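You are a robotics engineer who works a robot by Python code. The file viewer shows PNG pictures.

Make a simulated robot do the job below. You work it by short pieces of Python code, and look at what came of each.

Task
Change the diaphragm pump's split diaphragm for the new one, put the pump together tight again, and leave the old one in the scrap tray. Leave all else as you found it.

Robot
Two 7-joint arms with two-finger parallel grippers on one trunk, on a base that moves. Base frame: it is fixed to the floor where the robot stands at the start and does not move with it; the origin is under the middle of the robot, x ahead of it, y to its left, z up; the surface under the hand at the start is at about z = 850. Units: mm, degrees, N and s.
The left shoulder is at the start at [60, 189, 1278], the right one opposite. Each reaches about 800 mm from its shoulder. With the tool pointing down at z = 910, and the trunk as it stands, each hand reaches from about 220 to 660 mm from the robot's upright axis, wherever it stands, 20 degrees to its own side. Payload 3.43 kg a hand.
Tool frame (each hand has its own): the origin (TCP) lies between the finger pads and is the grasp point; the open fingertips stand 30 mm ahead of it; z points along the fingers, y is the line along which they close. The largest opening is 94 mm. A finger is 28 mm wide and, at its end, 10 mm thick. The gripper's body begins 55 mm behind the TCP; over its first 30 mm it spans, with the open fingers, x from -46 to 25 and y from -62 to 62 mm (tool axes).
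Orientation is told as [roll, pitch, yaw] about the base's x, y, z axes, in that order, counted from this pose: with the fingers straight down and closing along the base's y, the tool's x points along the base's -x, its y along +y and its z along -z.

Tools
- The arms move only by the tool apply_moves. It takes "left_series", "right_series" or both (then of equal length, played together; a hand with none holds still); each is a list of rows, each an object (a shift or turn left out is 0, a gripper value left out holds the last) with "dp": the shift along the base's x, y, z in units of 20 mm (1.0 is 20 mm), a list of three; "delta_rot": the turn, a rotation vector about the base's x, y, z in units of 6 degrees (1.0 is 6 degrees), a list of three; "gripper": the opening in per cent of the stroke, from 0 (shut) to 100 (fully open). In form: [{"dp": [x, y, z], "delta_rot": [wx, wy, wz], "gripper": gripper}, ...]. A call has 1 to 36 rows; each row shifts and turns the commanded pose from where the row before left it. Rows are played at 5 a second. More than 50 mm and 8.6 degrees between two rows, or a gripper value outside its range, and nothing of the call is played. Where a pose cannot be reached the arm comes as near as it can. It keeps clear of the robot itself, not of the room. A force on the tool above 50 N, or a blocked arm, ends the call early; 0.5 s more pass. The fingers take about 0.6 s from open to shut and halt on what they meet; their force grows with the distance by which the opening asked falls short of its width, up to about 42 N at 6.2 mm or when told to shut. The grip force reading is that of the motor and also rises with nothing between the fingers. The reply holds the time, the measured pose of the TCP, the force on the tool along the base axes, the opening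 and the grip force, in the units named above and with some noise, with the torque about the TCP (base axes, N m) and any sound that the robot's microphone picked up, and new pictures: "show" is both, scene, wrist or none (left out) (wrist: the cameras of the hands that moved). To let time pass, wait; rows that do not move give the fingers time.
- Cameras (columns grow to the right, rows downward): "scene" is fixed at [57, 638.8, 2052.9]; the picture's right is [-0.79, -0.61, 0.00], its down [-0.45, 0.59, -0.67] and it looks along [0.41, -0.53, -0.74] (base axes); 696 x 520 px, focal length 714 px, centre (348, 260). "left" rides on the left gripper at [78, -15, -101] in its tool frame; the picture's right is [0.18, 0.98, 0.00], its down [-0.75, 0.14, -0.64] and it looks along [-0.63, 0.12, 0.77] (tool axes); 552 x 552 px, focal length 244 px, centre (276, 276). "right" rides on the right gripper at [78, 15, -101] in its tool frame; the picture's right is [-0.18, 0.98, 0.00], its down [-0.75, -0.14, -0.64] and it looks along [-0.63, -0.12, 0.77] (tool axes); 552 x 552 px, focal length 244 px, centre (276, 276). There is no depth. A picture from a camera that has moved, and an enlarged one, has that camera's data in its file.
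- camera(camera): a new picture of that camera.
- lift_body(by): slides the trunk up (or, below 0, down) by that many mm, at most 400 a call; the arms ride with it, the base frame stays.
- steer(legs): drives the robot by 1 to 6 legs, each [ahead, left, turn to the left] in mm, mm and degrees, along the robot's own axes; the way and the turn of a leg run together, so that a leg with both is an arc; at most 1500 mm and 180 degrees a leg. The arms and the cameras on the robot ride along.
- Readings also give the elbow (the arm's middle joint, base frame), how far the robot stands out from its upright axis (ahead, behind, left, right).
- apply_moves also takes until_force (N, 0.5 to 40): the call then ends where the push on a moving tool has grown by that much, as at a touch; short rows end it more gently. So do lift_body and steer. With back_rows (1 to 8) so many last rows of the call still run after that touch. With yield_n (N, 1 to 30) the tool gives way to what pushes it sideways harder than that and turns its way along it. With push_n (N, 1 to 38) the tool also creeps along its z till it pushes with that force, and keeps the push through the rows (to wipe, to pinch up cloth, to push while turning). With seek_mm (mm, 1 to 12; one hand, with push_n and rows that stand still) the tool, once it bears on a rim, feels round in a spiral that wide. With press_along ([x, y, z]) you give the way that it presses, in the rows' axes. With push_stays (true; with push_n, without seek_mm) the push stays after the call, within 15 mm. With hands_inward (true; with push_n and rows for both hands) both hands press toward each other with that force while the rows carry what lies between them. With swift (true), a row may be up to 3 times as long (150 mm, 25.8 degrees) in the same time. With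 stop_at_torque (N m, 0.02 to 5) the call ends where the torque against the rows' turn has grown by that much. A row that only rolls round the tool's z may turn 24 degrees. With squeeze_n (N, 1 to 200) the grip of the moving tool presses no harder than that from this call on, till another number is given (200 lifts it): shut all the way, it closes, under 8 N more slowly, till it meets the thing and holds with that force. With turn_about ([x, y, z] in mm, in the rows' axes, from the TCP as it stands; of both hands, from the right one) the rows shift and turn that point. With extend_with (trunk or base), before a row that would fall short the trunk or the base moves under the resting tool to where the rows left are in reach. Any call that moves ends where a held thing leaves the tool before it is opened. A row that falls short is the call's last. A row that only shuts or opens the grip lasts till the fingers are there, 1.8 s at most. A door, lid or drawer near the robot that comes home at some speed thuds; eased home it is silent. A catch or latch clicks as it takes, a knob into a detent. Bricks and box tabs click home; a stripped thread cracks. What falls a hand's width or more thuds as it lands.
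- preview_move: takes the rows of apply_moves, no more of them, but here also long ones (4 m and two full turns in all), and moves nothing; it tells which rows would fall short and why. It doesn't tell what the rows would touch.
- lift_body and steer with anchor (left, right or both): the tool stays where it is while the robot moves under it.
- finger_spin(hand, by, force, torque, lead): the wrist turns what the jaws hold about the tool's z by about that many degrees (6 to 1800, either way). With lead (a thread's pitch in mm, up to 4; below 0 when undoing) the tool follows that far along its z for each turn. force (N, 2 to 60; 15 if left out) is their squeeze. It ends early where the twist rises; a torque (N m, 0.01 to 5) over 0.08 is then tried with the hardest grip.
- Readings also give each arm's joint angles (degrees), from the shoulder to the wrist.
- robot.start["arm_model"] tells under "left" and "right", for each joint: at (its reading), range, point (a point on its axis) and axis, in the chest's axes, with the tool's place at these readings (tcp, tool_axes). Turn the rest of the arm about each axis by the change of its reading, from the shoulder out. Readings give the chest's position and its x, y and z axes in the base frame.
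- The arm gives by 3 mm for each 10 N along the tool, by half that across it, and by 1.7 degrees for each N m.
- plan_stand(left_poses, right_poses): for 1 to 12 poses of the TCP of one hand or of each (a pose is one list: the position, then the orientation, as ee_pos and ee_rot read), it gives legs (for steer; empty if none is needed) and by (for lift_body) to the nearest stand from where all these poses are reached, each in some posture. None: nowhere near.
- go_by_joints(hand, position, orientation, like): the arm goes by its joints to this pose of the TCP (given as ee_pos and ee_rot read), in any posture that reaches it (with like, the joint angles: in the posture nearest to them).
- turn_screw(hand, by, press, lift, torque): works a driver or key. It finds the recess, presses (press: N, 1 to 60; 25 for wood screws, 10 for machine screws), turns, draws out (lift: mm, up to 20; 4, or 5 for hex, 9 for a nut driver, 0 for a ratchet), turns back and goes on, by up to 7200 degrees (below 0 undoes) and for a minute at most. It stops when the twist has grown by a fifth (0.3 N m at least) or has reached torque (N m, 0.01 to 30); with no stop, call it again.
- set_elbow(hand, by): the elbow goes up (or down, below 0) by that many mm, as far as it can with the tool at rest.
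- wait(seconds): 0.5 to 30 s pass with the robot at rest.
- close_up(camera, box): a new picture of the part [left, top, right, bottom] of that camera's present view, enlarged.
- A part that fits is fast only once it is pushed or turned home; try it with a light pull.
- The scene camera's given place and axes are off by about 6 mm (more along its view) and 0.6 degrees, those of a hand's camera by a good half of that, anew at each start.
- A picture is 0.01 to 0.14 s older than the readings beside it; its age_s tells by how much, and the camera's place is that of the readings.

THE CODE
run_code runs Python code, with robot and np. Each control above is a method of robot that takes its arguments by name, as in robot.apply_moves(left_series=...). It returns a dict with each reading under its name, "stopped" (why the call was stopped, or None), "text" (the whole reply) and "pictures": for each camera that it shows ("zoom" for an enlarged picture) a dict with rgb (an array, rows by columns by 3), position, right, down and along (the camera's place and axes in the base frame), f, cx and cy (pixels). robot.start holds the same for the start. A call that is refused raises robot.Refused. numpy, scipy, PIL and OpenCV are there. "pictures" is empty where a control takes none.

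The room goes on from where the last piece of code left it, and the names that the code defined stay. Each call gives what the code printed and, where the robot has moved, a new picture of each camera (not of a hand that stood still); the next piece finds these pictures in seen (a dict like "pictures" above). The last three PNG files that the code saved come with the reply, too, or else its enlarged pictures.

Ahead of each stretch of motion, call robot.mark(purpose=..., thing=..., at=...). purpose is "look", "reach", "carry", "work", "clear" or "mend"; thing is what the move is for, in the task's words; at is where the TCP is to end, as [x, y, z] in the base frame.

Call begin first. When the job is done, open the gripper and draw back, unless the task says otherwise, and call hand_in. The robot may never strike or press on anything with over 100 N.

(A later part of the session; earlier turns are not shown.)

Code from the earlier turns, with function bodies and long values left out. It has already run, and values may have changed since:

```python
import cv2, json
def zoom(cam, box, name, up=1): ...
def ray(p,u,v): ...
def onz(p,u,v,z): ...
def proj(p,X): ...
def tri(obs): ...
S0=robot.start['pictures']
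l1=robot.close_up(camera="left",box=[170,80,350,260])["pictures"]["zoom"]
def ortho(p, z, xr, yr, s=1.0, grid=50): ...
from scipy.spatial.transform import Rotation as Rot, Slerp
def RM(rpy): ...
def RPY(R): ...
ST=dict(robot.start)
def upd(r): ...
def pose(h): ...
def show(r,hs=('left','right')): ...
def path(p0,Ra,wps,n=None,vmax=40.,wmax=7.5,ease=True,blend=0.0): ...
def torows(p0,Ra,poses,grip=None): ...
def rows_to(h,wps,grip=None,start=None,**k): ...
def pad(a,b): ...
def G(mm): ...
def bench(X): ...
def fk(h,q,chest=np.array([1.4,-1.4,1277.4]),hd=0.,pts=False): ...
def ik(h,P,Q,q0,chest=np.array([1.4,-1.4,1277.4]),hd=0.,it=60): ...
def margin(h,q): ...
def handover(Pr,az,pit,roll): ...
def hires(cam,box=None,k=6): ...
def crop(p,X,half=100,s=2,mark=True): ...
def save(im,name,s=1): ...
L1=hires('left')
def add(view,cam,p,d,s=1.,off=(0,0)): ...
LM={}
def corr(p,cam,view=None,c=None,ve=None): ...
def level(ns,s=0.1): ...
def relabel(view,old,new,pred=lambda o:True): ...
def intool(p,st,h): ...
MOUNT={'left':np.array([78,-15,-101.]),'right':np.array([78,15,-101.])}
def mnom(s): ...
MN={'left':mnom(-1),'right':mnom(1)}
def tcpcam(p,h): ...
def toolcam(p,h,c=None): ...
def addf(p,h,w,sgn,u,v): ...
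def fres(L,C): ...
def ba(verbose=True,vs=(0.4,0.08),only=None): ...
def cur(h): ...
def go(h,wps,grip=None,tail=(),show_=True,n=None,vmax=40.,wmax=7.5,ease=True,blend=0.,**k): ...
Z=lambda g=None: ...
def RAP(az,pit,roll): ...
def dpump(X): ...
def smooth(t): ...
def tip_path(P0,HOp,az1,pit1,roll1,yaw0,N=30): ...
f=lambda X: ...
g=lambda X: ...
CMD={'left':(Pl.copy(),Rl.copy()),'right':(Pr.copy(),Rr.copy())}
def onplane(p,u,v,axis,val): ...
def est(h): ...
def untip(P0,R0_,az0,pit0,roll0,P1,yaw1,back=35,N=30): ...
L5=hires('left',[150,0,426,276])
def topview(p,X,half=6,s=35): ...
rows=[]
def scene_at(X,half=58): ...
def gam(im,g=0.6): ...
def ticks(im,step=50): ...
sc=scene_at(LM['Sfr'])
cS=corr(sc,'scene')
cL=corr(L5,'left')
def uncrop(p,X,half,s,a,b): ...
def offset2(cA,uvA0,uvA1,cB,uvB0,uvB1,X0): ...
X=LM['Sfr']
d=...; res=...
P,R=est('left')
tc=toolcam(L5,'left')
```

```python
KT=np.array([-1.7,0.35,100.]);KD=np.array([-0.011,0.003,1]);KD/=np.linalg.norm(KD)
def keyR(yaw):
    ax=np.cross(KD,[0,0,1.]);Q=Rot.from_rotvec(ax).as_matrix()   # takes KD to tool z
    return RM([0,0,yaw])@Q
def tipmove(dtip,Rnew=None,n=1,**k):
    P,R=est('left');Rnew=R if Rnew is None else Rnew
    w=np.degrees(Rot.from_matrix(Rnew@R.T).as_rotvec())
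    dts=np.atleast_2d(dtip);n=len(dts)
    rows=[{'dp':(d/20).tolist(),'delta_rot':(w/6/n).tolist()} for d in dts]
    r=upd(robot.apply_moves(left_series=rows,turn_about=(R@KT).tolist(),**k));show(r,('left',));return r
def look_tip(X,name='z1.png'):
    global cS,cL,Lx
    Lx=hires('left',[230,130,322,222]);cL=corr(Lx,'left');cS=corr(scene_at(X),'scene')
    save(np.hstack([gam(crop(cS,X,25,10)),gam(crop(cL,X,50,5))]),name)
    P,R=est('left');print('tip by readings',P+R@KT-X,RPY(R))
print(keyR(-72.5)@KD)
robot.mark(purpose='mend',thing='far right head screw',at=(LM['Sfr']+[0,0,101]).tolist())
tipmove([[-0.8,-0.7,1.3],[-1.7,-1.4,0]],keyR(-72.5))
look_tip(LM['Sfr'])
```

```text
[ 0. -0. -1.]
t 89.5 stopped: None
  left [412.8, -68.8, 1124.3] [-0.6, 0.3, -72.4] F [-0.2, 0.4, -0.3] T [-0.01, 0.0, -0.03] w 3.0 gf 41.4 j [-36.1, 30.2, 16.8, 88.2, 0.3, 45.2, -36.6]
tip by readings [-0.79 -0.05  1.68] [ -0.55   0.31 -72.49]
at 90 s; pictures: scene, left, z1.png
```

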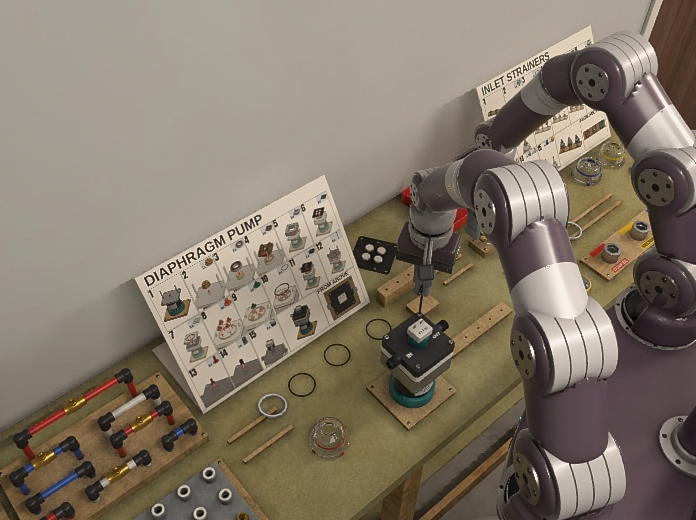

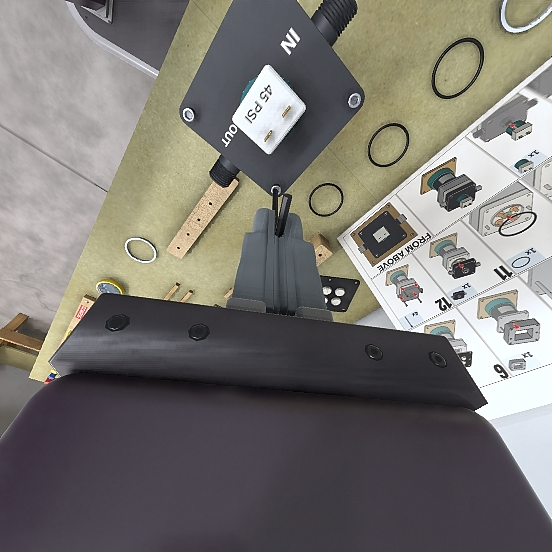

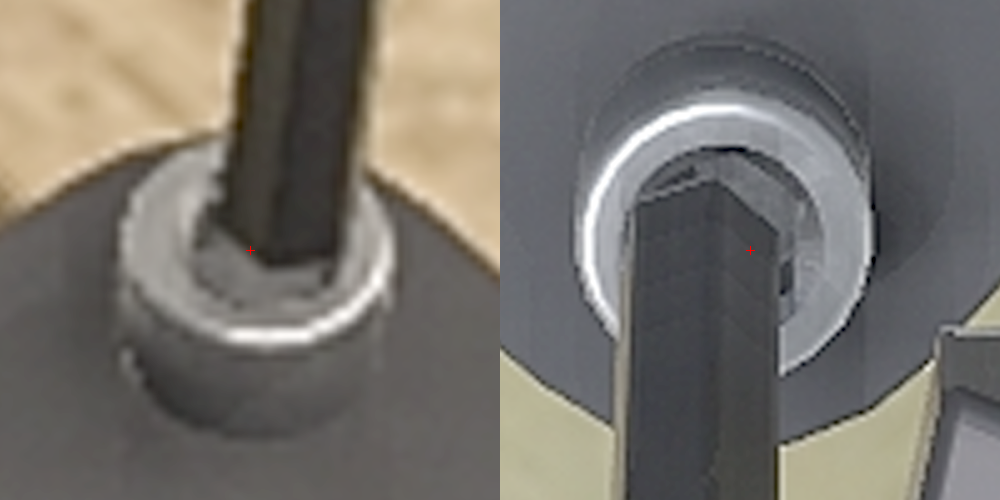

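```python
def tipoff(X,sS,tS,sL,tL):
    d,res=offset2(cS,uncrop(cS,X,25,10,*sS),uncrop(cS,X,25,10,*tS),cL,uncrop(cL,X,50,5,*sL),uncrop(cL,X,50,5,*tL),X)
    P,R=est('left');d=d-R[:,0]*2.31;print('tip offset',d,'res',res);return d
d=tipoff(X,(260,240),(272,268),(225,243),(216,177))
robot.mark(purpose='work',thing='far right head screw',at=(LM['Sfr']+[0,0,97]).tolist())
P0=est('left')[0]
r=upd(robot.apply_moves(left_series=[{'dp':[-d[0]/20,-d[1]/20,-0.5/20]}]));show(r,('left',))
r=upd(robot.apply_moves(left_series=[Z()]*4,push_n=7));show(r,('left',));print(r['text'])
print('sunk',est('left')[0]-P0)
look_tip(X)
```

```text
tip offset [-0.77 -0.04  2.04] res [-0.49 -0.07 -0.23 -0.01]
t 89.9 stopped: None
  left [412.3, -69.1, 1122.9] [-0.6, 0.3, -72.4] F [0.2, 0.2, -0.1] T [0.01, -0.01, -0.02] w 3.0 gf 42.2 j [-36.1, 30.5, 16.8, 88.0, 0.3, 45.2, -36.6]
t 90.9 stopped: None
  left [411.8, -67.7, 1119.9] [-0.5, 0.0, -72.3] F [-0.7, -0.2, 6.5] T [-0.01, 0.05, 0.03] w 3.0 gf 42.0 j [-35.9, 30.8, 17.1, 88.0, 0.4, 44.5, -36.8]
t: 90.9
left_ee_pos: [411.8, -67.7, 1119.9]
left_ee_rot: [-0.5, 0.0, -72.3]
left_force: [-0.7, -0.2, 6.5]
left_mean force: [-0.73, -0.11, 3.35]
left_wrist_torque: [-0.01, 0.05, 0.03]
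left_width: 3.0
left_finger_force: 42.0
left_joint angles: [-35.9, 30.8, 17.1, 88.0, 0.4, 44.5, -36.8]
left_elbow: [240.9, 59.0, 1493.7]
right_ee_pos: [420.3, -285.1, 1084.8]
right_ee_rot: [0.1, -0.1, -12.2]
right_force: [0.2, -0.5, 0.0]
right_mean force: [-0.13, -0.02, -0.14]
right_wrist_torque: [-0.01, 0.01, -0.02]
right_width: 20.1
right_finger_force: 0.0
right_joint angles: [15.0, 24.7, 21.3, 103.6, 0.2, 30.2, -3.0]
right_elbow: [258.2, -239.6, 1510.6]
left joints allow a turn about the tool's z of: [130.0, -200.0]
trunk travel left (down, up): [-850.0, 140.0]
robot x, y, heading: [1.9, -3.3, -0.2]
stands out: [470.0, 230.0, 279.0, 338.0]
chest position: [0.9, -1.6, 1277.4]
chest axes: [[1.0, 0.0, -0.0009], [0.0, 1.0, 0.001], [0.0009, -0.001, 1.0]]
sunk [ 0.47  1.1  -4.54]
tip by readings [-0.11  0.68 -2.86] [ -0.51   0.07 -72.37]
at 91 s; pictures: scene, left, z1.png
```

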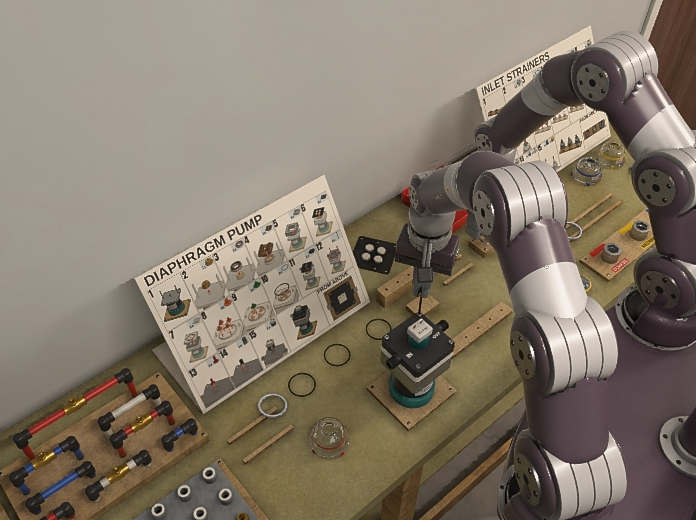

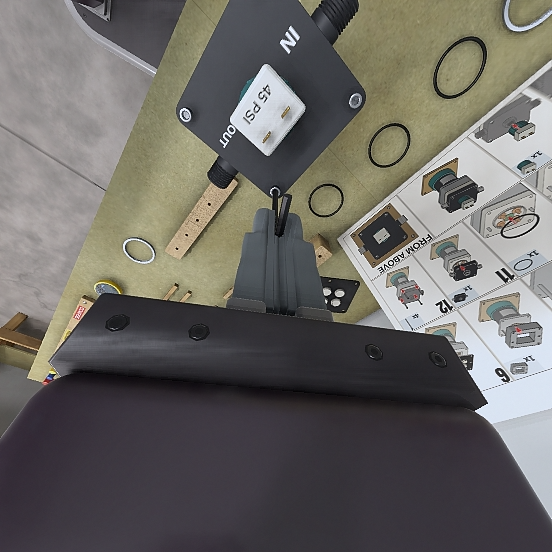

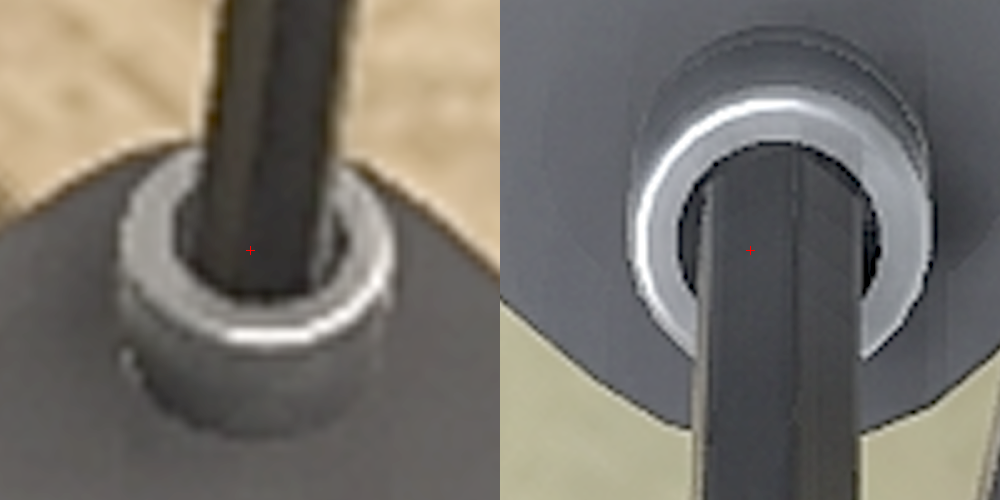

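```python
def kturn(deg,step=8,push=8,tq=None,quiet=False,**k):
    P,R=est('left');n=int(np.ceil(abs(deg)/step-1e-9))
    rows=[{'dp':[0,0,0],'delta_rot':[0,0,deg/n/6]}]*n
    if push: k['push_n']=push;k['press_along']=[0,0,-1]
    if tq: k['stop_at_torque']=tq
    r=upd(robot.apply_moves(left_series=rows,turn_about=(R@KT).tolist(),**k))
    if not quiet:
        show(r,('left',))
        for ln in r['text'].split('\n'):
            if any(w in ln for w in('sound','heard','click','crack')): print('  >>',ln)
    return r
for i in range(3):
    r=kturn(7,step=3.5,tq=0.7)
    if r['stopped']: break
look_tip(X)
```

```text
t 91.7 stopped: None
  left [411.3, -67.9, 1119.9] [-0.2, 0.2, -65.5] F [-0.8, 0.8, 9.2] T [0.01, 0.04, -0.05] w 3.0 gf 42.4 j [-36.1, 30.7, 17.2, 88.0, 0.2, 44.3, -29.8]
t 92.5 stopped: None
  left [411.5, -67.6, 1119.9] [-0.5, 0.1, -58.6] F [-0.3, -1.3, 7.2] T [0.02, 0.06, -0.07] w 3.0 gf 42.2 j [-35.9, 30.6, 17.2, 88.1, 0.6, 44.3, -23.2]
t 93.4 stopped: None
  left [410.9, -68.3, 1118.4] [-0.2, 0.1, -51.5] F [0.2, -0.1, 9.3] T [0.01, 0.03, -0.01] w 3.0 gf 41.7 j [-36.1, 30.5, 17.3, 88.1, 0.3, 44.2, -15.7]
tip by readings [-0.13  0.78 -3.68] [ -0.18   0.06 -51.49]
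at 93 s; pictures: scene, left, z1.png
```

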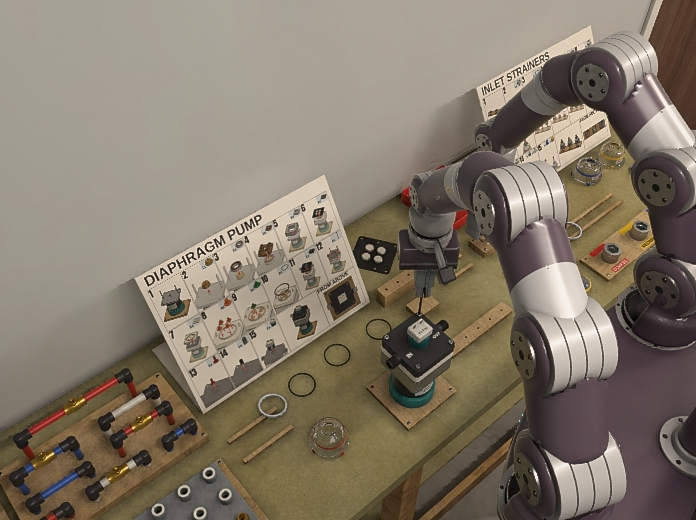

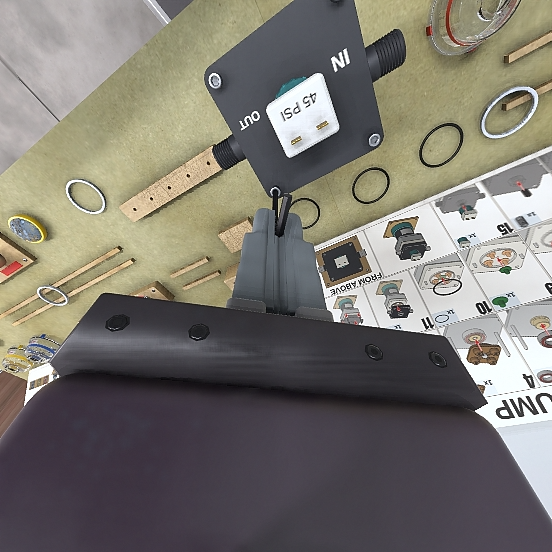

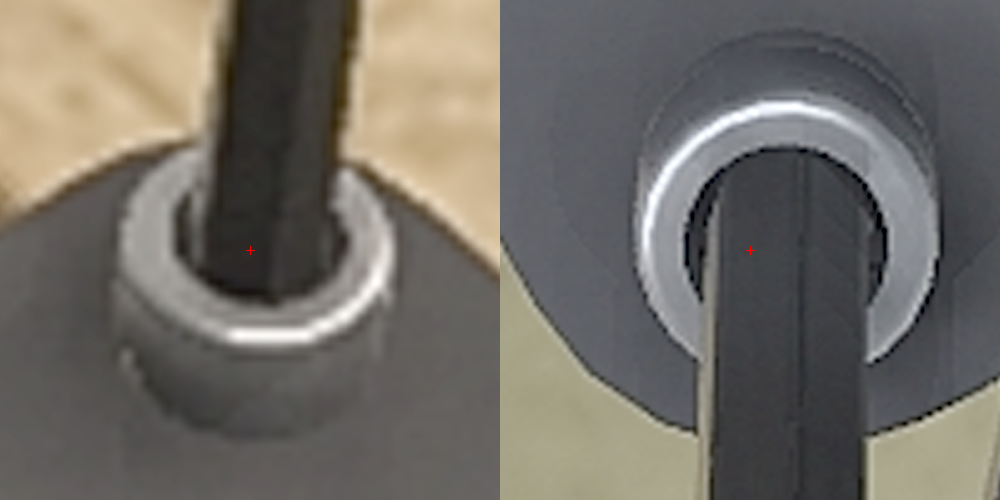

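```python
r=kturn(159,step=8,tq=0.2)
look_tip(X)
```

```text
t 97.8 stopped: None
  left [412.7, -71.4, 1120.2] [-0.2, 0.1, 107.1] F [-1.5, 1.6, 6.6] T [0.09, 0.07, -0.03] w 3.0 gf 42.2 j [-36.4, 30.2, 18.2, 87.1, -0.2, 44.2, 143.6]
tip by readings [-0.32  1.37 -1.77] [ -0.17   0.09 107.17]
at 98 s; pictures: scene, left, z1.png
```

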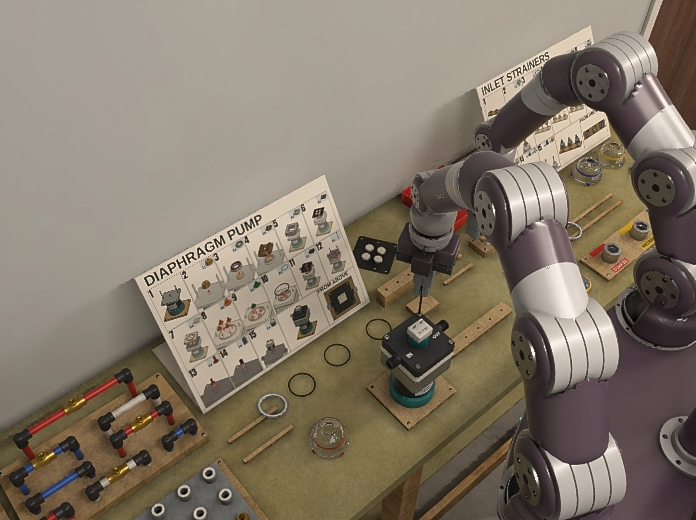

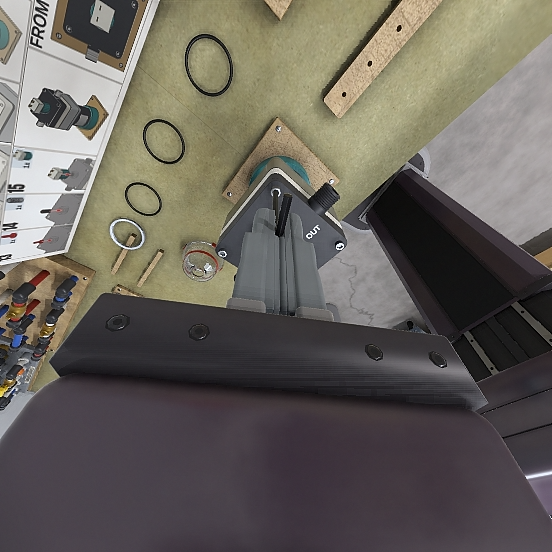

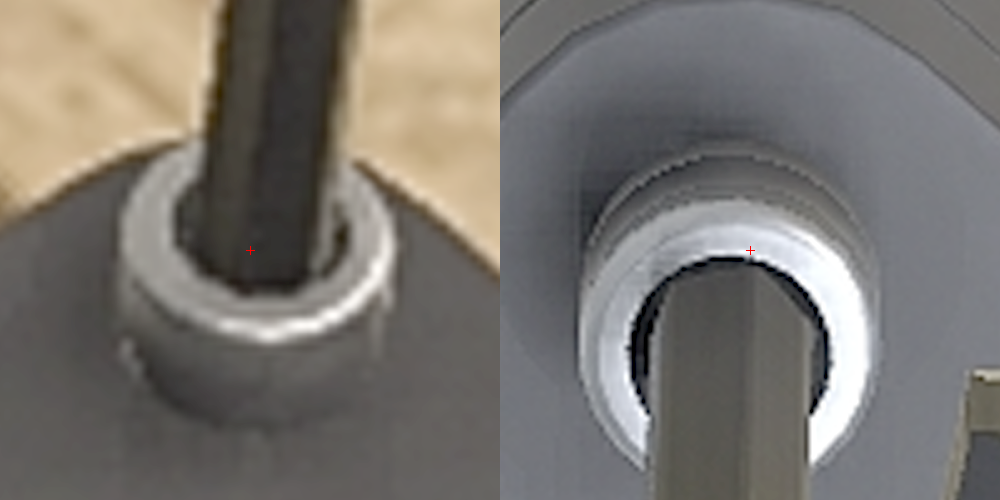

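```python
def key_hop(frm,to,yaw,lift=10,dz_end=0.,via=None,vmax=22):
    """from a socket to hover over another; frm/to are screw places, dz_end the change of tip height"""
    P,R=est('left');T0=P+R@KT
    T1=T0+(to-frm);T1[2]=T0[2]+dz_end
    y0=RPY(R)[2]
    while y0-YAWNOW>180:y0-=360
    while y0-YAWNOW<-180:y0+=360
    top=max(T0[2],T1[2])+lift if via is None else via
    dist=np.linalg.norm((T1-T0)[:2])
    n=int(max(np.ceil(abs(yaw-y0)/8.0),np.ceil(dist/vmax)+2,3))
    tips=[T0+[0,0,4],T0+[0,0,min(top-T0[2],9)]];Rs=[R,R]
    if top-T0[2]>20: tips.append(T0+[0,0,(top-T0[2])*0.7]);Rs.append(R)
    z0=tips[-1][2]
    for i in range(1,n+1):
        t=i/n;s=smooth(t);q=T0+(T1-T0)*s
        zend=T1[2]+(4 if top-T0[2]<=20 else (top-T1[2])*0.7)
        q[2]=z0+(top-z0)*min(1,t*4) if t<0.5 else zend+(top-zend)*min(1,(1-t)*4)
        tips.append(q);Rs.append(keyR(y0+(yaw-y0)*t))
    if top-T0[2]>20: tips.append(T1+[0,0,8]);Rs.append(Rs[-1])
    tips.append(T1);Rs.append(Rs[-1])
    rows=torows(T0,R,list(zip(tips,Rs)))
    robot.mark(purpose='carry',thing='hex key to the next head screw',at=(T1-Rs[-1]@KT).tolist())
    r=upd(robot.apply_moves(left_series=rows,turn_about=(R@KT).tolist()));show(r,('left',));return r
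YAWNOW=107
X=LM['Sfl']
r=key_hop(LM['Sfr'],X,-12.5,dz_end=2.7-0.35+2.0);YAWNOW=-12.5
look_tip(X)
```

```text
t 101.7 stopped: None
  left [428.7, 8.5, 1121.4] [-0.2, 0.7, -12.2] F [1.0, -0.2, -0.1] T [-0.05, -0.08, 0.03] w 3.0 gf 42.0 j [-25.8, 24.8, 21.2, 92.7, 0.5, 41.8, 13.3]
tip by readings [-0.52  0.82 -1.32] [ -0.23   0.63 -12.19]
at 102 s; pictures: scene, left, z1.png
```

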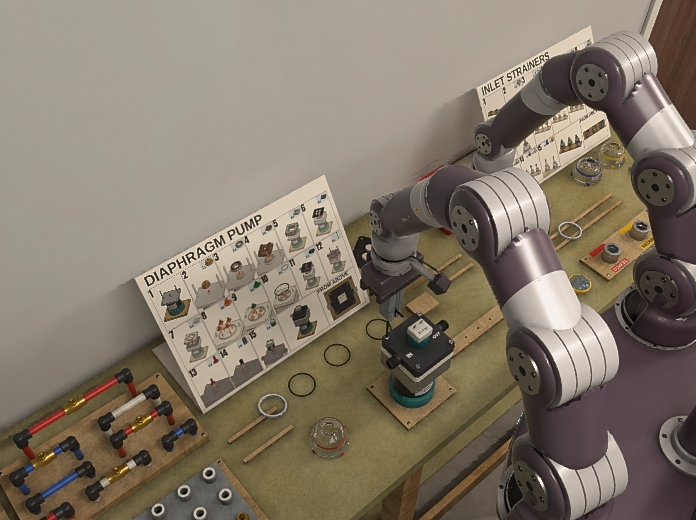

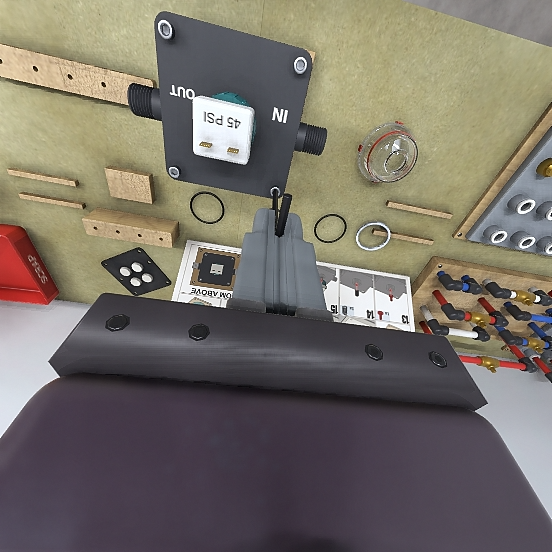

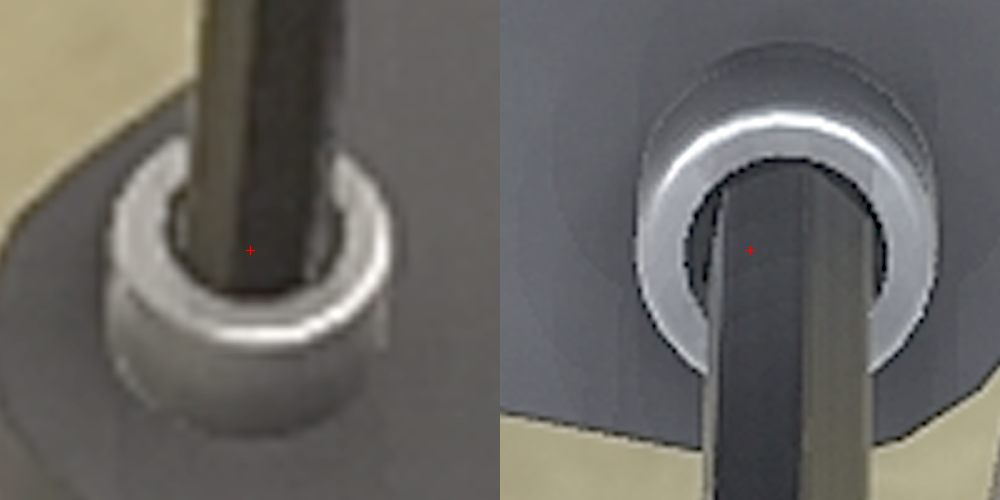

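```python
robot.mark(purpose='work',thing='far left head screw',at=(X+[0,0,97]).tolist())
r=kturn(120,step=5,tq=0.12)
print(r['text'])
```

```text
t 107.3 stopped: None
  left [429.1, 9.0, 1119.6] [-0.3, 1.0, 107.6] F [-0.1, -0.5, 5.7] T [-0.06, -0.02, -0.03] w 3.0 gf 41.8 j [-25.7, 24.2, 21.9, 93.1, 0.9, 39.8, 132.7]
t: 107.3
left_ee_pos: [429.1, 9.0, 1119.6]
left_ee_rot: [-0.3, 1.0, 107.6]
left_force: [-0.1, -0.5, 5.7]
left_wrist_torque: [-0.06, -0.02, -0.03]
left_width: 3.0
left_finger_force: 41.8
left_joint angles: [-25.7, 24.2, 21.9, 93.1, 0.9, 39.8, 132.7]
left_elbow: [240.4, 101.0, 1507.0]
right_ee_pos: [420.4, -285.1, 1085.0]
right_ee_rot: [0.1, -0.1, -12.2]
right_force: [-0.6, -0.7, -0.1]
right_wrist_torque: [0.0, 0.06, 0.0]
right_width: 20.1
right_finger_force: 0.0
right_joint angles: [15.0, 24.7, 21.3, 103.7, 0.2, 30.2, -3.0]
right_elbow: [255.4, -242.1, 1507.9]
left joints allow a turn about the tool's z of: [300.0, -40.0]
trunk travel left (down, up): [-850.0, 140.0]
robot x, y, heading: [1.9, -3.3, -0.2]
stands out: [489.0, 230.0, 275.0, 338.0]
chest position: [1.7, -1.8, 1276.5]
chest axes: [[1.0, 0.0, -0.0011], [0.0, 1.0, 0.0009], [0.0011, -0.0009, 1.0]]
at 107 s; pictures: scene, left
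```

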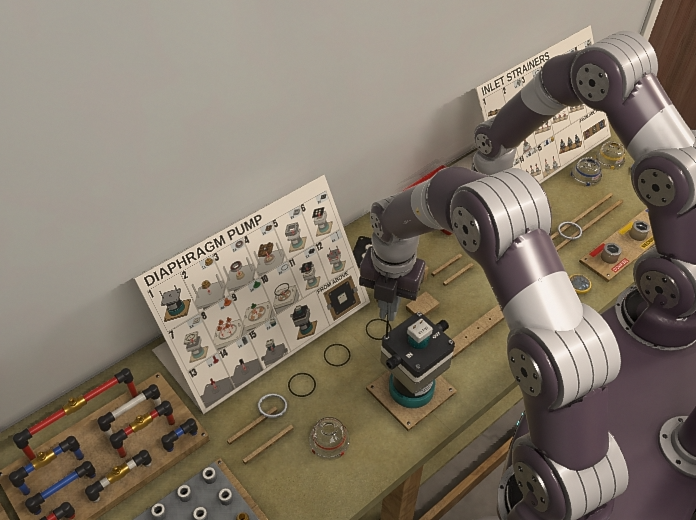

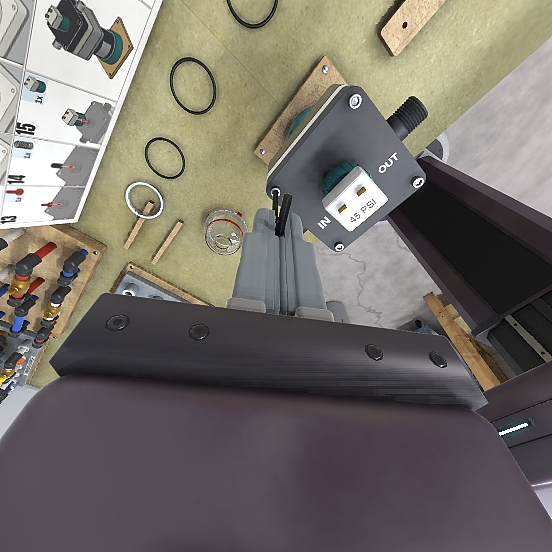

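```python
YAWNOW=107.5
X=LM['Snl']
r=key_hop(LM['Sfl'],X,-12.5,dz_end=4.4,lift=11);YAWNOW=-12.5
look_tip(X)
```

```text
t 111.4 stopped: None
  left [350.1, 26.2, 1121.1] [-0.3, 0.6, -12.4] F [-2.3, -0.3, 1.2] T [0.0, 0.09, -0.02] w 3.0 gf 41.9 j [-28.8, 11.2, 27.6, 108.5, 1.0, 33.0, 15.5]
tip by readings [-0.37  0.84 -1.64] [ -0.35   0.61 -12.47]
at 111 s; pictures: scene, left, z1.png
```

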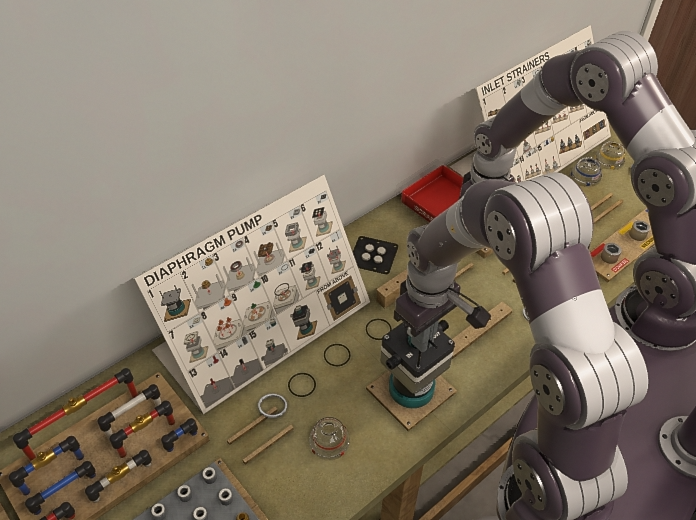

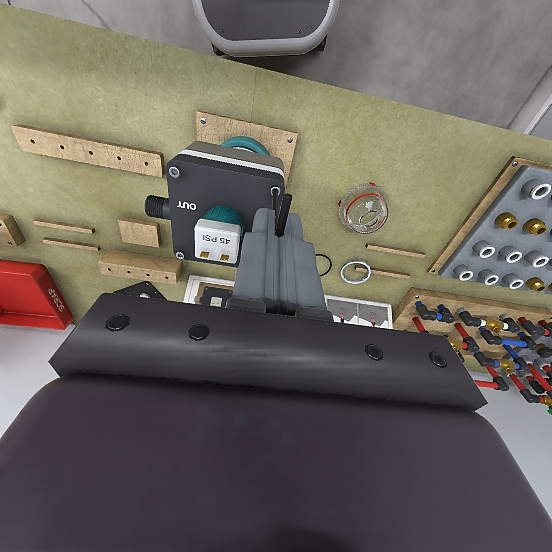

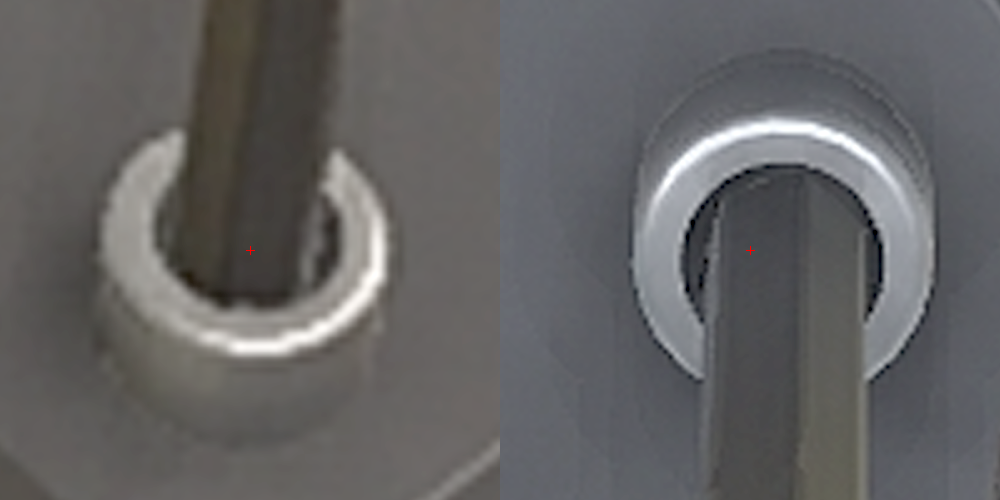

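```python
robot.mark(purpose='work',thing='near left head screw',at=(X+[0,0,97]).tolist())
r=kturn(120,step=8,tq=0.6)
YAWNOW=107.5
X=LM['Snr']
if not r['stopped']:
    r=key_hop(LM['Snl']+[0.3,0,0],X,-12.5,dz_end=4.4,lift=11);YAWNOW=-12.5
    look_tip(X)
```

```text
t 114.8 stopped: None
  left [352.3, 25.7, 1119.8] [0.0, 0.5, 107.6] F [-1.3, 0.4, 9.4] T [0.08, 0.04, 0.02] w 3.0 gf 42.0 j [-29.0, 11.3, 27.8, 108.4, 0.6, 32.1, 136.1]
t 119.1 stopped: None
  left [334.3, -53.9, 1122.8] [-0.3, 0.6, -12.5] F [1.1, -0.1, 4.7] T [-0.03, 0.03, 0.01] w 3.0 gf 42.4 j [-41.2, 16.1, 26.0, 101.4, 1.1, 36.9, 27.9]
tip by readings [-0.26 -1.01  0.25] [ -0.32   0.67 -12.52]
at 119 s; pictures: scene, left, z1.png
```

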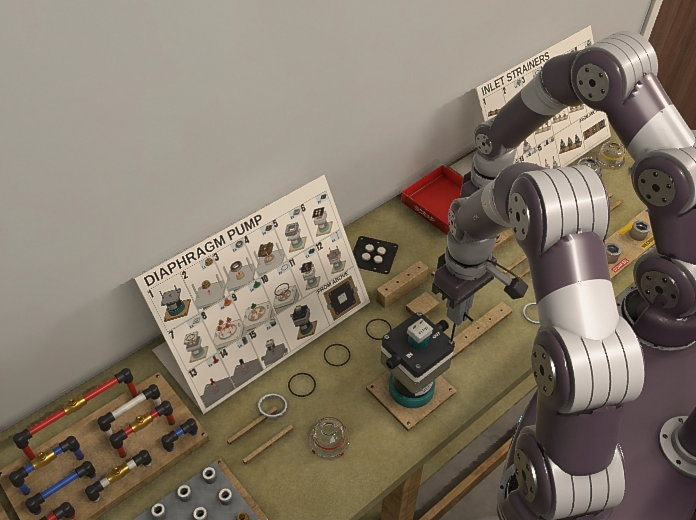

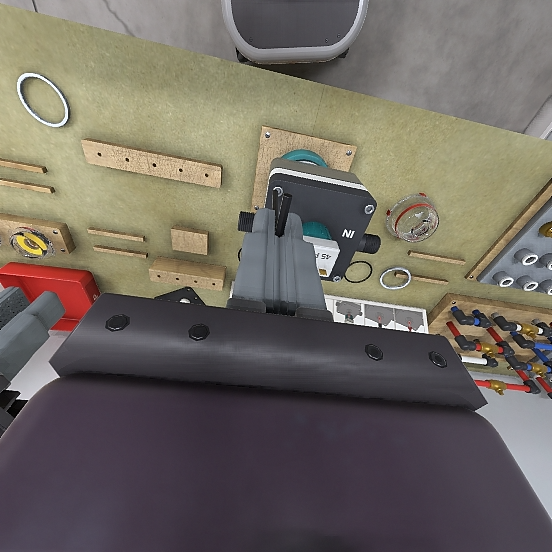

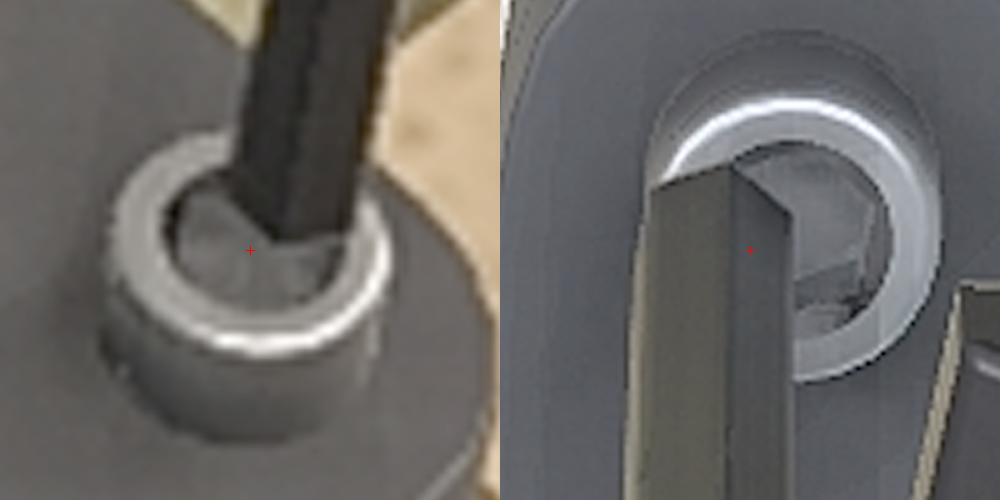

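```python
d=tipoff(X,(252,243),(278,242),(293,240),(231,163))
robot.mark(purpose='work',thing='near right head screw',at=(X+[0,0,97]).tolist())
sh=np.array([-d[0]+0.3,-d[1],0])
r=upd(robot.apply_moves(left_series=[{'dp':((sh*0.3+[0,0,2.2])/20).tolist()},{'dp':(sh*0.7/20).tolist()},{'dp':[0,0,-3/20]}]));show(r,('left',))
look_tip(X)
```

```text
tip offset [ 1.19 -2.21 -2.44] res [ 2.55  2.83 -0.19  1.7 ]
t 120.0 stopped: None
  left [331.5, -52.2, 1122.6] [-0.3, 0.5, -12.5] F [-0.4, -0.4, 6.8] T [0.04, 0.02, 0.0] w 3.0 gf 41.6 j [-41.1, 15.7, 26.2, 101.9, 1.0, 36.5, 27.8]
tip by readings [-1.73  1.28  0.35] [ -0.32   0.58 -12.49]
at 120 s; pictures: scene, z1.png
```

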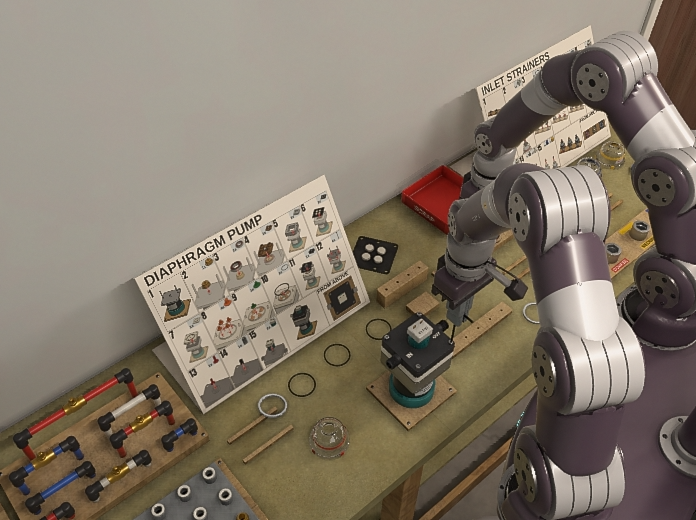

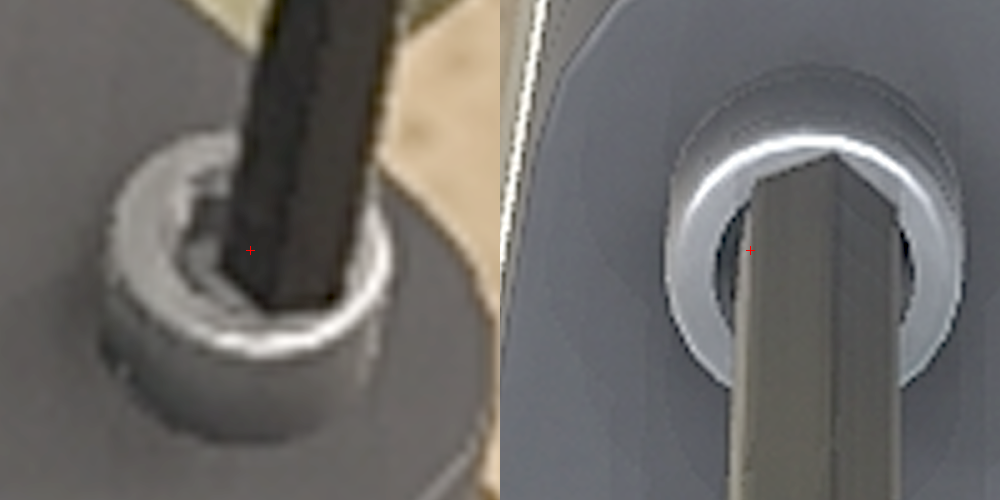

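```python
def tipoff1(X,sL,tL,dz=0.):
    a=onz(cL,*uncrop(cL,X,50,5,*sL),X[2]);b=onz(cL,*uncrop(cL,X,50,5,*tL),X[2]+dz)
    P,R=est('left');d=b-a-R[:,0]*2.31;print('tip offset',d);return d
d=tipoff1(X,(315,272),(335,153))
sh=np.array([-d[0],-d[1],0])
r=upd(robot.apply_moves(left_series=[{'dp':((sh*0.3+[0,0,2.4])/20).tolist()},{'dp':(sh*0.7/20).tolist()},{'dp':[0,0,-3/20]}]));show(r,('left',))
look_tip(X)
```

```text
tip offset [-1.02  0.15 -0.02]
t 121.0 stopped: None
  left [333.9, -50.9, 1118.9] [-0.5, 0.7, -12.4] F [0.0, -2.0, 1.4] T [-0.08, -0.02, 0.02] w 3.0 gf 41.9 j [-40.9, 15.9, 26.4, 101.8, 1.2, 36.1, 27.4]
tip by readings [-0.23  1.47 -3.49] [ -0.5    0.66 -12.44]
at 121 s; pictures: scene, left, z1.png
```

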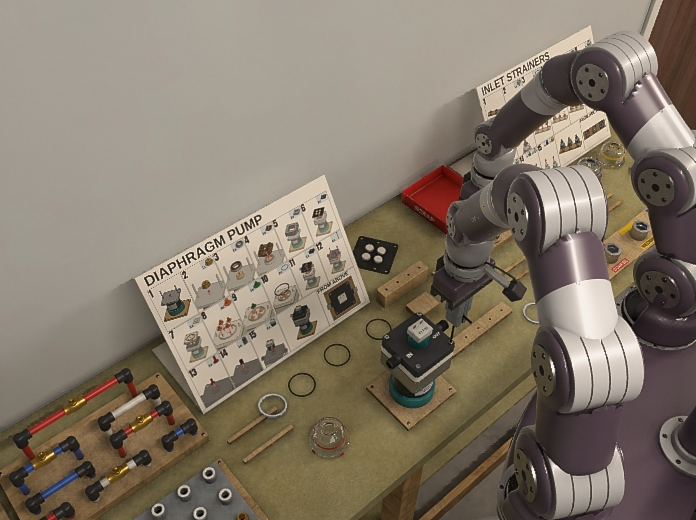

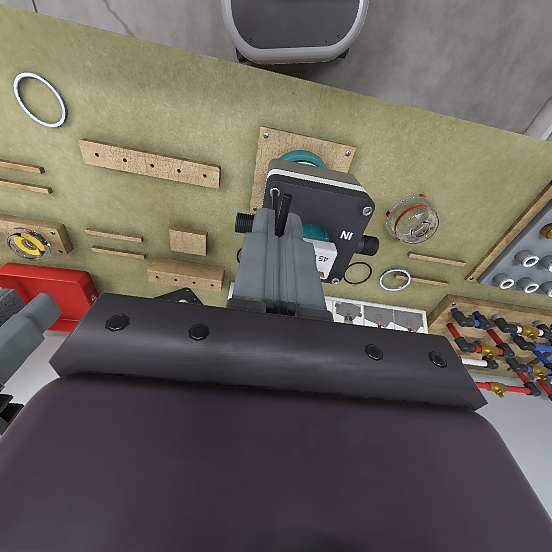

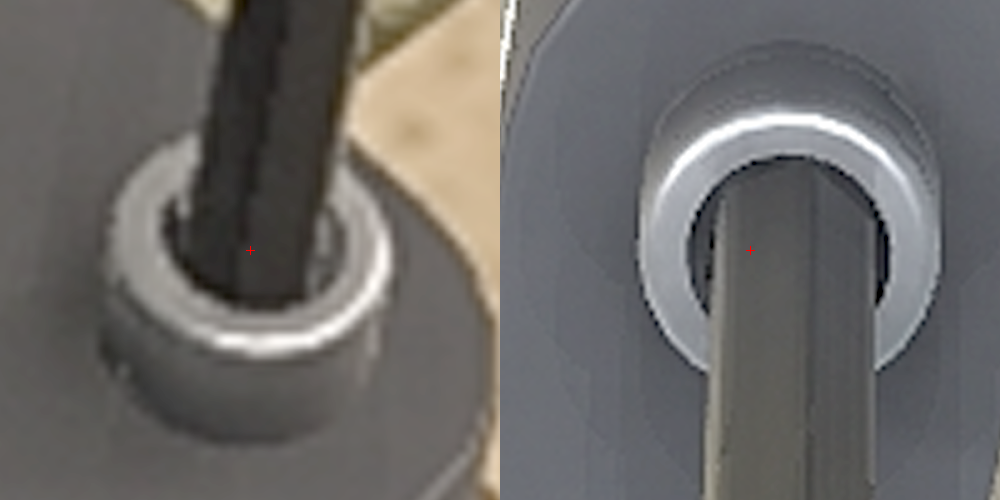

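```python
r=kturn(120,step=8,tq=0.6);YAWNOW=107.5
def segdist(p1,q1,p2,q2,N=25):
    a=p1+(q1-p1)*np.linspace(0,1,N)[:,None];d=q2-p2
    t=np.clip((a-p2)@d/(d@d),0,1);return np.linalg.norm(a-(p2+t[:,None]*d),axis=1).min()
CS=corr(S0['scene'],'scene')['position']
def armcaps(h,q):
    P,Q,PP,AX=fk(h,q,pts=True)
    return [(PP[1],PP[2],85),(PP[2],PP[3],85),(PP[3],PP[5],60),(PP[5],P-Q[:,2]*55,60),(P-Q[:,2]*55,P+Q[:,2]*30,25),(P+Q@MOUNT[h],P-Q[:,2]*140,30)]
def viewclear(h,q,X): return min(segdist(a,b,X,CS)-r for a,b,r in armcaps(h,q))
q0=np.array(ST['left_joint angles'])
for P in [(470,160,1130),(480,190,1130),(500,170,1100),(450,220,1100),(400,220,1130),(350,230,1130),(300,240,1130),(520,200,1080),(300,400,1130),(350,330,1130)]:
    q,e=ik('left',np.array(P,float),RM([0,0,0]),q0)
    print(P,q.round(),round(e),[round(viewclear('left',q,LM[n])) for n in('Sfl','Snl','Snr','Sfr','K1')],round(np.linalg.norm((P-LM['Sfl'])[:2])),round(np.linalg.norm((P-LM['Snl'])[:2])))
```

```text
t 124.5 stopped: None
  left [334.8, -53.1, 1119.2] [-0.4, 0.8, 107.3] F [0.8, -0.5, 10.2] T [-0.17, -0.01, -0.02] w 3.0 gf 42.6 j [-41.3, 15.5, 26.7, 102.3, 0.2, 34.6, 148.4]
(470, 160, 1130) [-4. 24. 22. 91. -0. 43.  4.] 0 [9, 19, -23, -16, -28] 157 179
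(480, 190, 1130) [ 0. 25. 22. 89. -0. 44. -0.] 0 [11, 8, -35, -30, -37] 189 209
(500, 170, 1100) [-2. 32. 22. 84. -0. 43.  3.] 0 [3, 1, -43, -39, -47] 177 207
(450, 220, 1100) [ 5. 23. 26. 95. -0. 36. -4.] 0 [-2, -1, -43, -42, -58] 213 218
(400, 220, 1130) [  5.  11.  27. 106.  -0.  35.  -5.] 0 [-15, 22, -18, -32, -48] 214 201
(350, 230, 1130) [  8.   3.  30. 116.  -0.  31.  -8.] 0 [-47, -5, -20, -58, -21] 236 205
(300, 240, 1130) [ 12.  -4.  32. 126.  -0.  27. -12.] 0 [-35, -40, -50, -28, 13] 266 221
(520, 200, 1080) [ 1. 37. 21. 79. -0. 43. -1.] 0 [-21, -19, -62, -63, -75] 212 243
(300, 400, 1130) [ 41.   8.  28. 111.  -0.  33. -41.] 0 [-6, -45, -57, -23, 8] 413 379
(350, 330, 1130) [ 26.   8.  28. 110.  -0.  33. -26.] 0 [-45, -35, -47, -38, -7] 332 305
at 125 s; pictures: scene, left
```

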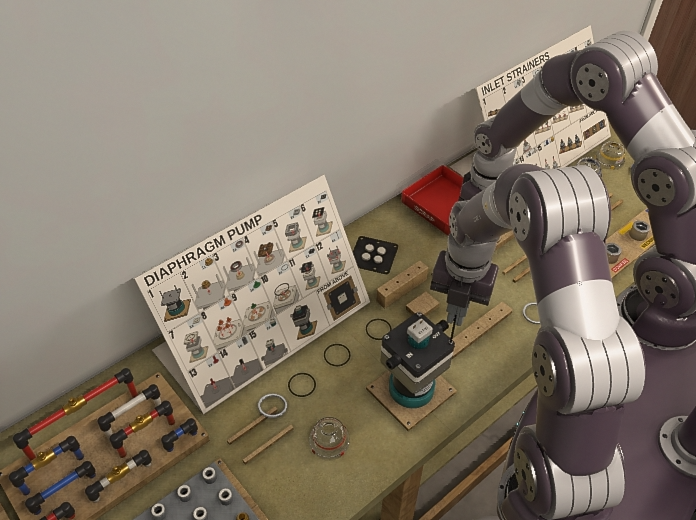

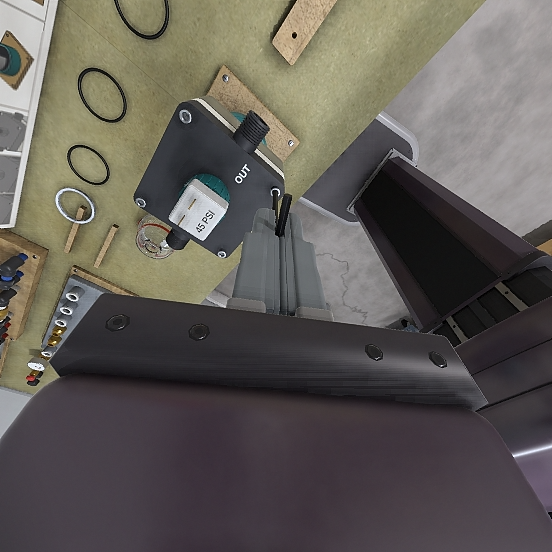

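```python
def camat(h,P,R,f=244.5):
    M=R@MN[h];return corr(dict(position=np.array(P,float)+R@MOUNT[h],right=M[:,0],down=M[:,1],along=M[:,2],f=f,cx=276.,cy=276.),h)
for P,rpy in [((440,195,1140),[-30,0,0]),((440,195,1140),[-30,0,-10]),((420,200,1140),[-30,-10,0]),((460,190,1140),[-30,0,0]),((460,190,1150),[-25,0,0])]:
    R=RM(rpy);q,e=ik('left',np.array(P,float),R,[0,20,20,90,-30,40,0]);c=camat('left',P,R)
    print(P,rpy,q.round(),round(e),'cam',c['position'],'tip',P+R@KT,[proj(c,LM[n]).round() for n in('Sfl','Snl','Snr','Sfr','K1','T2')],[round(viewclear('left',q,LM[n])) for n in('Sfl','Snl','Snr','Sfr','K1')])
L6=hires('left',[92,46,276,322]);save(L6,'z1.png',0.65)
```

```text
(440, 195, 1140) [-30, 0, 0] [ 16.  24.  22.  96.  37.  53. -42.] 0 cam [ 367.15  233.72 1231.97] tip [ 441.7   145.3  1053.22] [array([180., 127.]), array([190.,  25.]), array([121., -17.]), array([126.,  90.]), array([156., 159.]), array([147.,  26.])] [-31, -26, -65, -68, -59]
(440, 195, 1140) [-30, 0, -10] [ 15.  43. -12. 113.  34.  54. -49.] 5 cam [ 374.98  245.78 1231.97] tip [ 433.04  145.76 1053.22] [array([183., 161.]), array([181.,  70.]), array([121.,  49.]), array([133., 137.]), array([168., 197.]), array([150.,  84.])] [-34, -37, -79, -74, -75]
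(420, 200, 1140) [-30, -10, 0] [ 19.  14.  28. 104.  47.  45. -60.] 0 cam [ 332.29  238.72 1217.93] tip [ 436.74  150.3  1054.84] [array([176., 126.]), array([172.,  21.]), array([ 98., -24.]), array([120.,  88.]), array([160., 144.]), array([132.,  -3.])] [-51, -17, -55, -57, -34]
(460, 190, 1140) [-30, 0, 0] [ 15.  29.  17.  95.  37.  54. -40.] 0 cam [ 387.15  228.72 1231.97] tip [ 461.7   140.3  1053.22] [array([183., 106.]), array([194., -11.]), array([120., -54.]), array([125.,  67.]), array([157., 149.]), array([148.,   8.])] [-33, -29, -69, -72, -69]
(460, 190, 1150) [-25, 0, 0] [ 12.  24.  20.  93.  31.  53. -34.] 0 cam [ 387.15  220.55 1245.  ] tip [ 461.7   148.06 1059.22] [array([170., 103.]), array([179., -15.]), array([ 97., -62.]), array([106.,  63.]), array([137., 147.]), array([120.,   0.])] [-19, -17, -57, -58, -57]
at 125 s; pictures: z1.png
```

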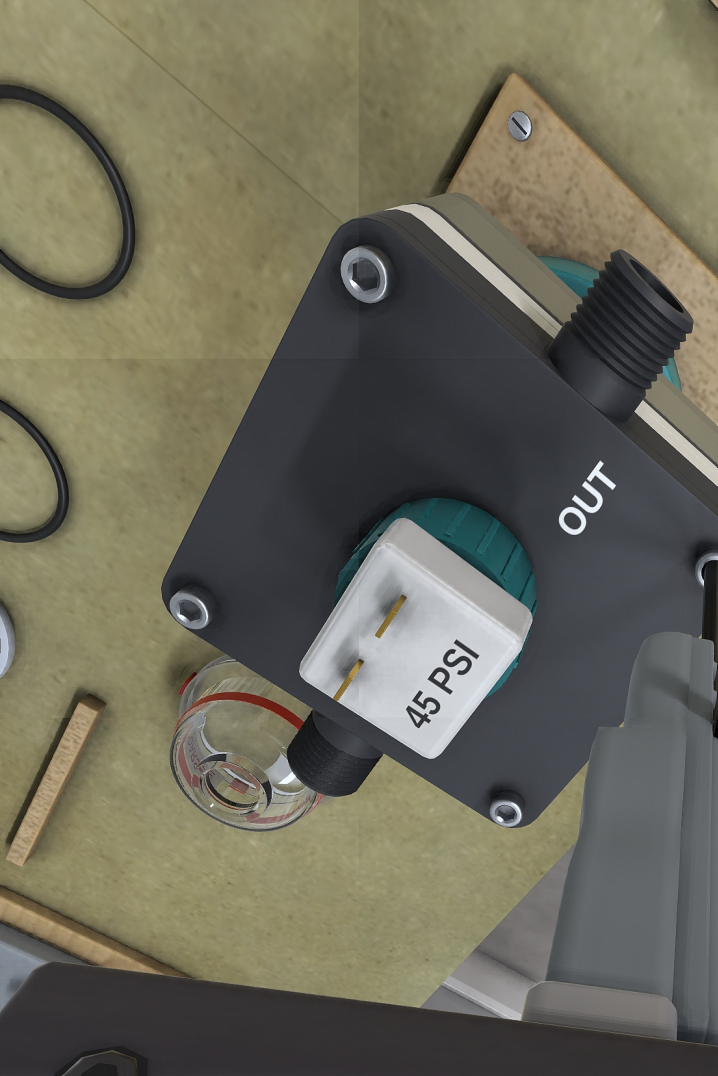

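```python
LPARK=(np.array([405,200,1140.]),RM([-28,-4,-8]))
c=camat('left',*LPARK);print([proj(c,LM[n]).round() for n in('Sfl','Snl','Snr','Sfr','K1','T2')])
P,R=est('left');P=P-[0,0,2.8]   # commanded pose lies below by the push
w=[(P+[0,0,16],R),(np.array([335,0,1160.]),RM([-3,0,75])),(np.array([365,130,1165.]),RM([-14,-2,25])),LPARK]
B=rows_to('left',w,start=(P,R),vmax=30,wmax=8,blend=1.0)
ps=path(P,R,w,vmax=30,wmax=8,blend=1.0);print([round(dpump(q+Q@KT)) for q,Q in ps])
SOFF=np.array([-0.2,0.6,0])
tg=LM['Sfr']+SOFF+[0,0,42]
A=rows_to('right',[(tg+[0,-40,20],[0,0,-12]),(tg,[0,0,-12])],start=CMD['right'],vmax=30,blend=1,grip=G(18))
A=[Z()]*(len(B)-len(A)+1)+A
A,B=pad(A,B);print(len(A))
pv=robot.preview_move(left_series=B,right_series=A)['text'];print(pv)
if pv.startswith('every'):
    robot.mark(purpose='reach',thing='far right head screw',at=(tg-[0,0,15]).tolist())
    r=upd(robot.apply_moves(left_series=B,right_series=A));show(r)
    CMD['left']=LPARK;CMD['right']=(tg,RM([0,0,-12]))
    for h in('left','right'): P,R=cur(h);print(h,P,RPY(R),CMD[h][0])
    R5=hires('right',[230,140,322,232]);save(R5,'z1.png',1.5)
```

```text
[array([178., 178.]), array([173.,  97.]), array([113.,  70.]), array([129., 152.]), array([163., 196.]), array([139.,  82.])]
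[6, 15, 21, 25, 26, 26, 31, 41, 50, 55, 64, 73, 80, 86, 92, 100, 106, 110]
19
every row is in reach
t 129.5 stopped: None
  left [405.2, 200.2, 1138.9] [-27.9, -3.9, -7.6] F [0.4, 0.6, 0.0] T [-0.01, -0.01, -0.03] w 3.0 gf 42.5 j [17.3, 9.6, 38.5, 94.4, 34.7, 52.1, -51.2]
  right [413.6, -72.1, 1064.5] [0.2, 0.0, -12.2] F [-0.1, 0.7, -0.3] T [-0.02, -0.04, 0.0] w 17.5 gf 0.1 j [-18.3, 26.6, 23.3, 102.6, 0.3, 27.3, 30.2]
left [ 406.27  200.51 1139.56] [-27.92  -3.9   -7.66] [ 405.  200. 1140.]
right [ 414.56  -72.34 1065.34] [  0.18   0.01 -12.13] [ 412.52  -69.88 1064.49]
at 130 s; pictures: scene, right, left, z1.png
```

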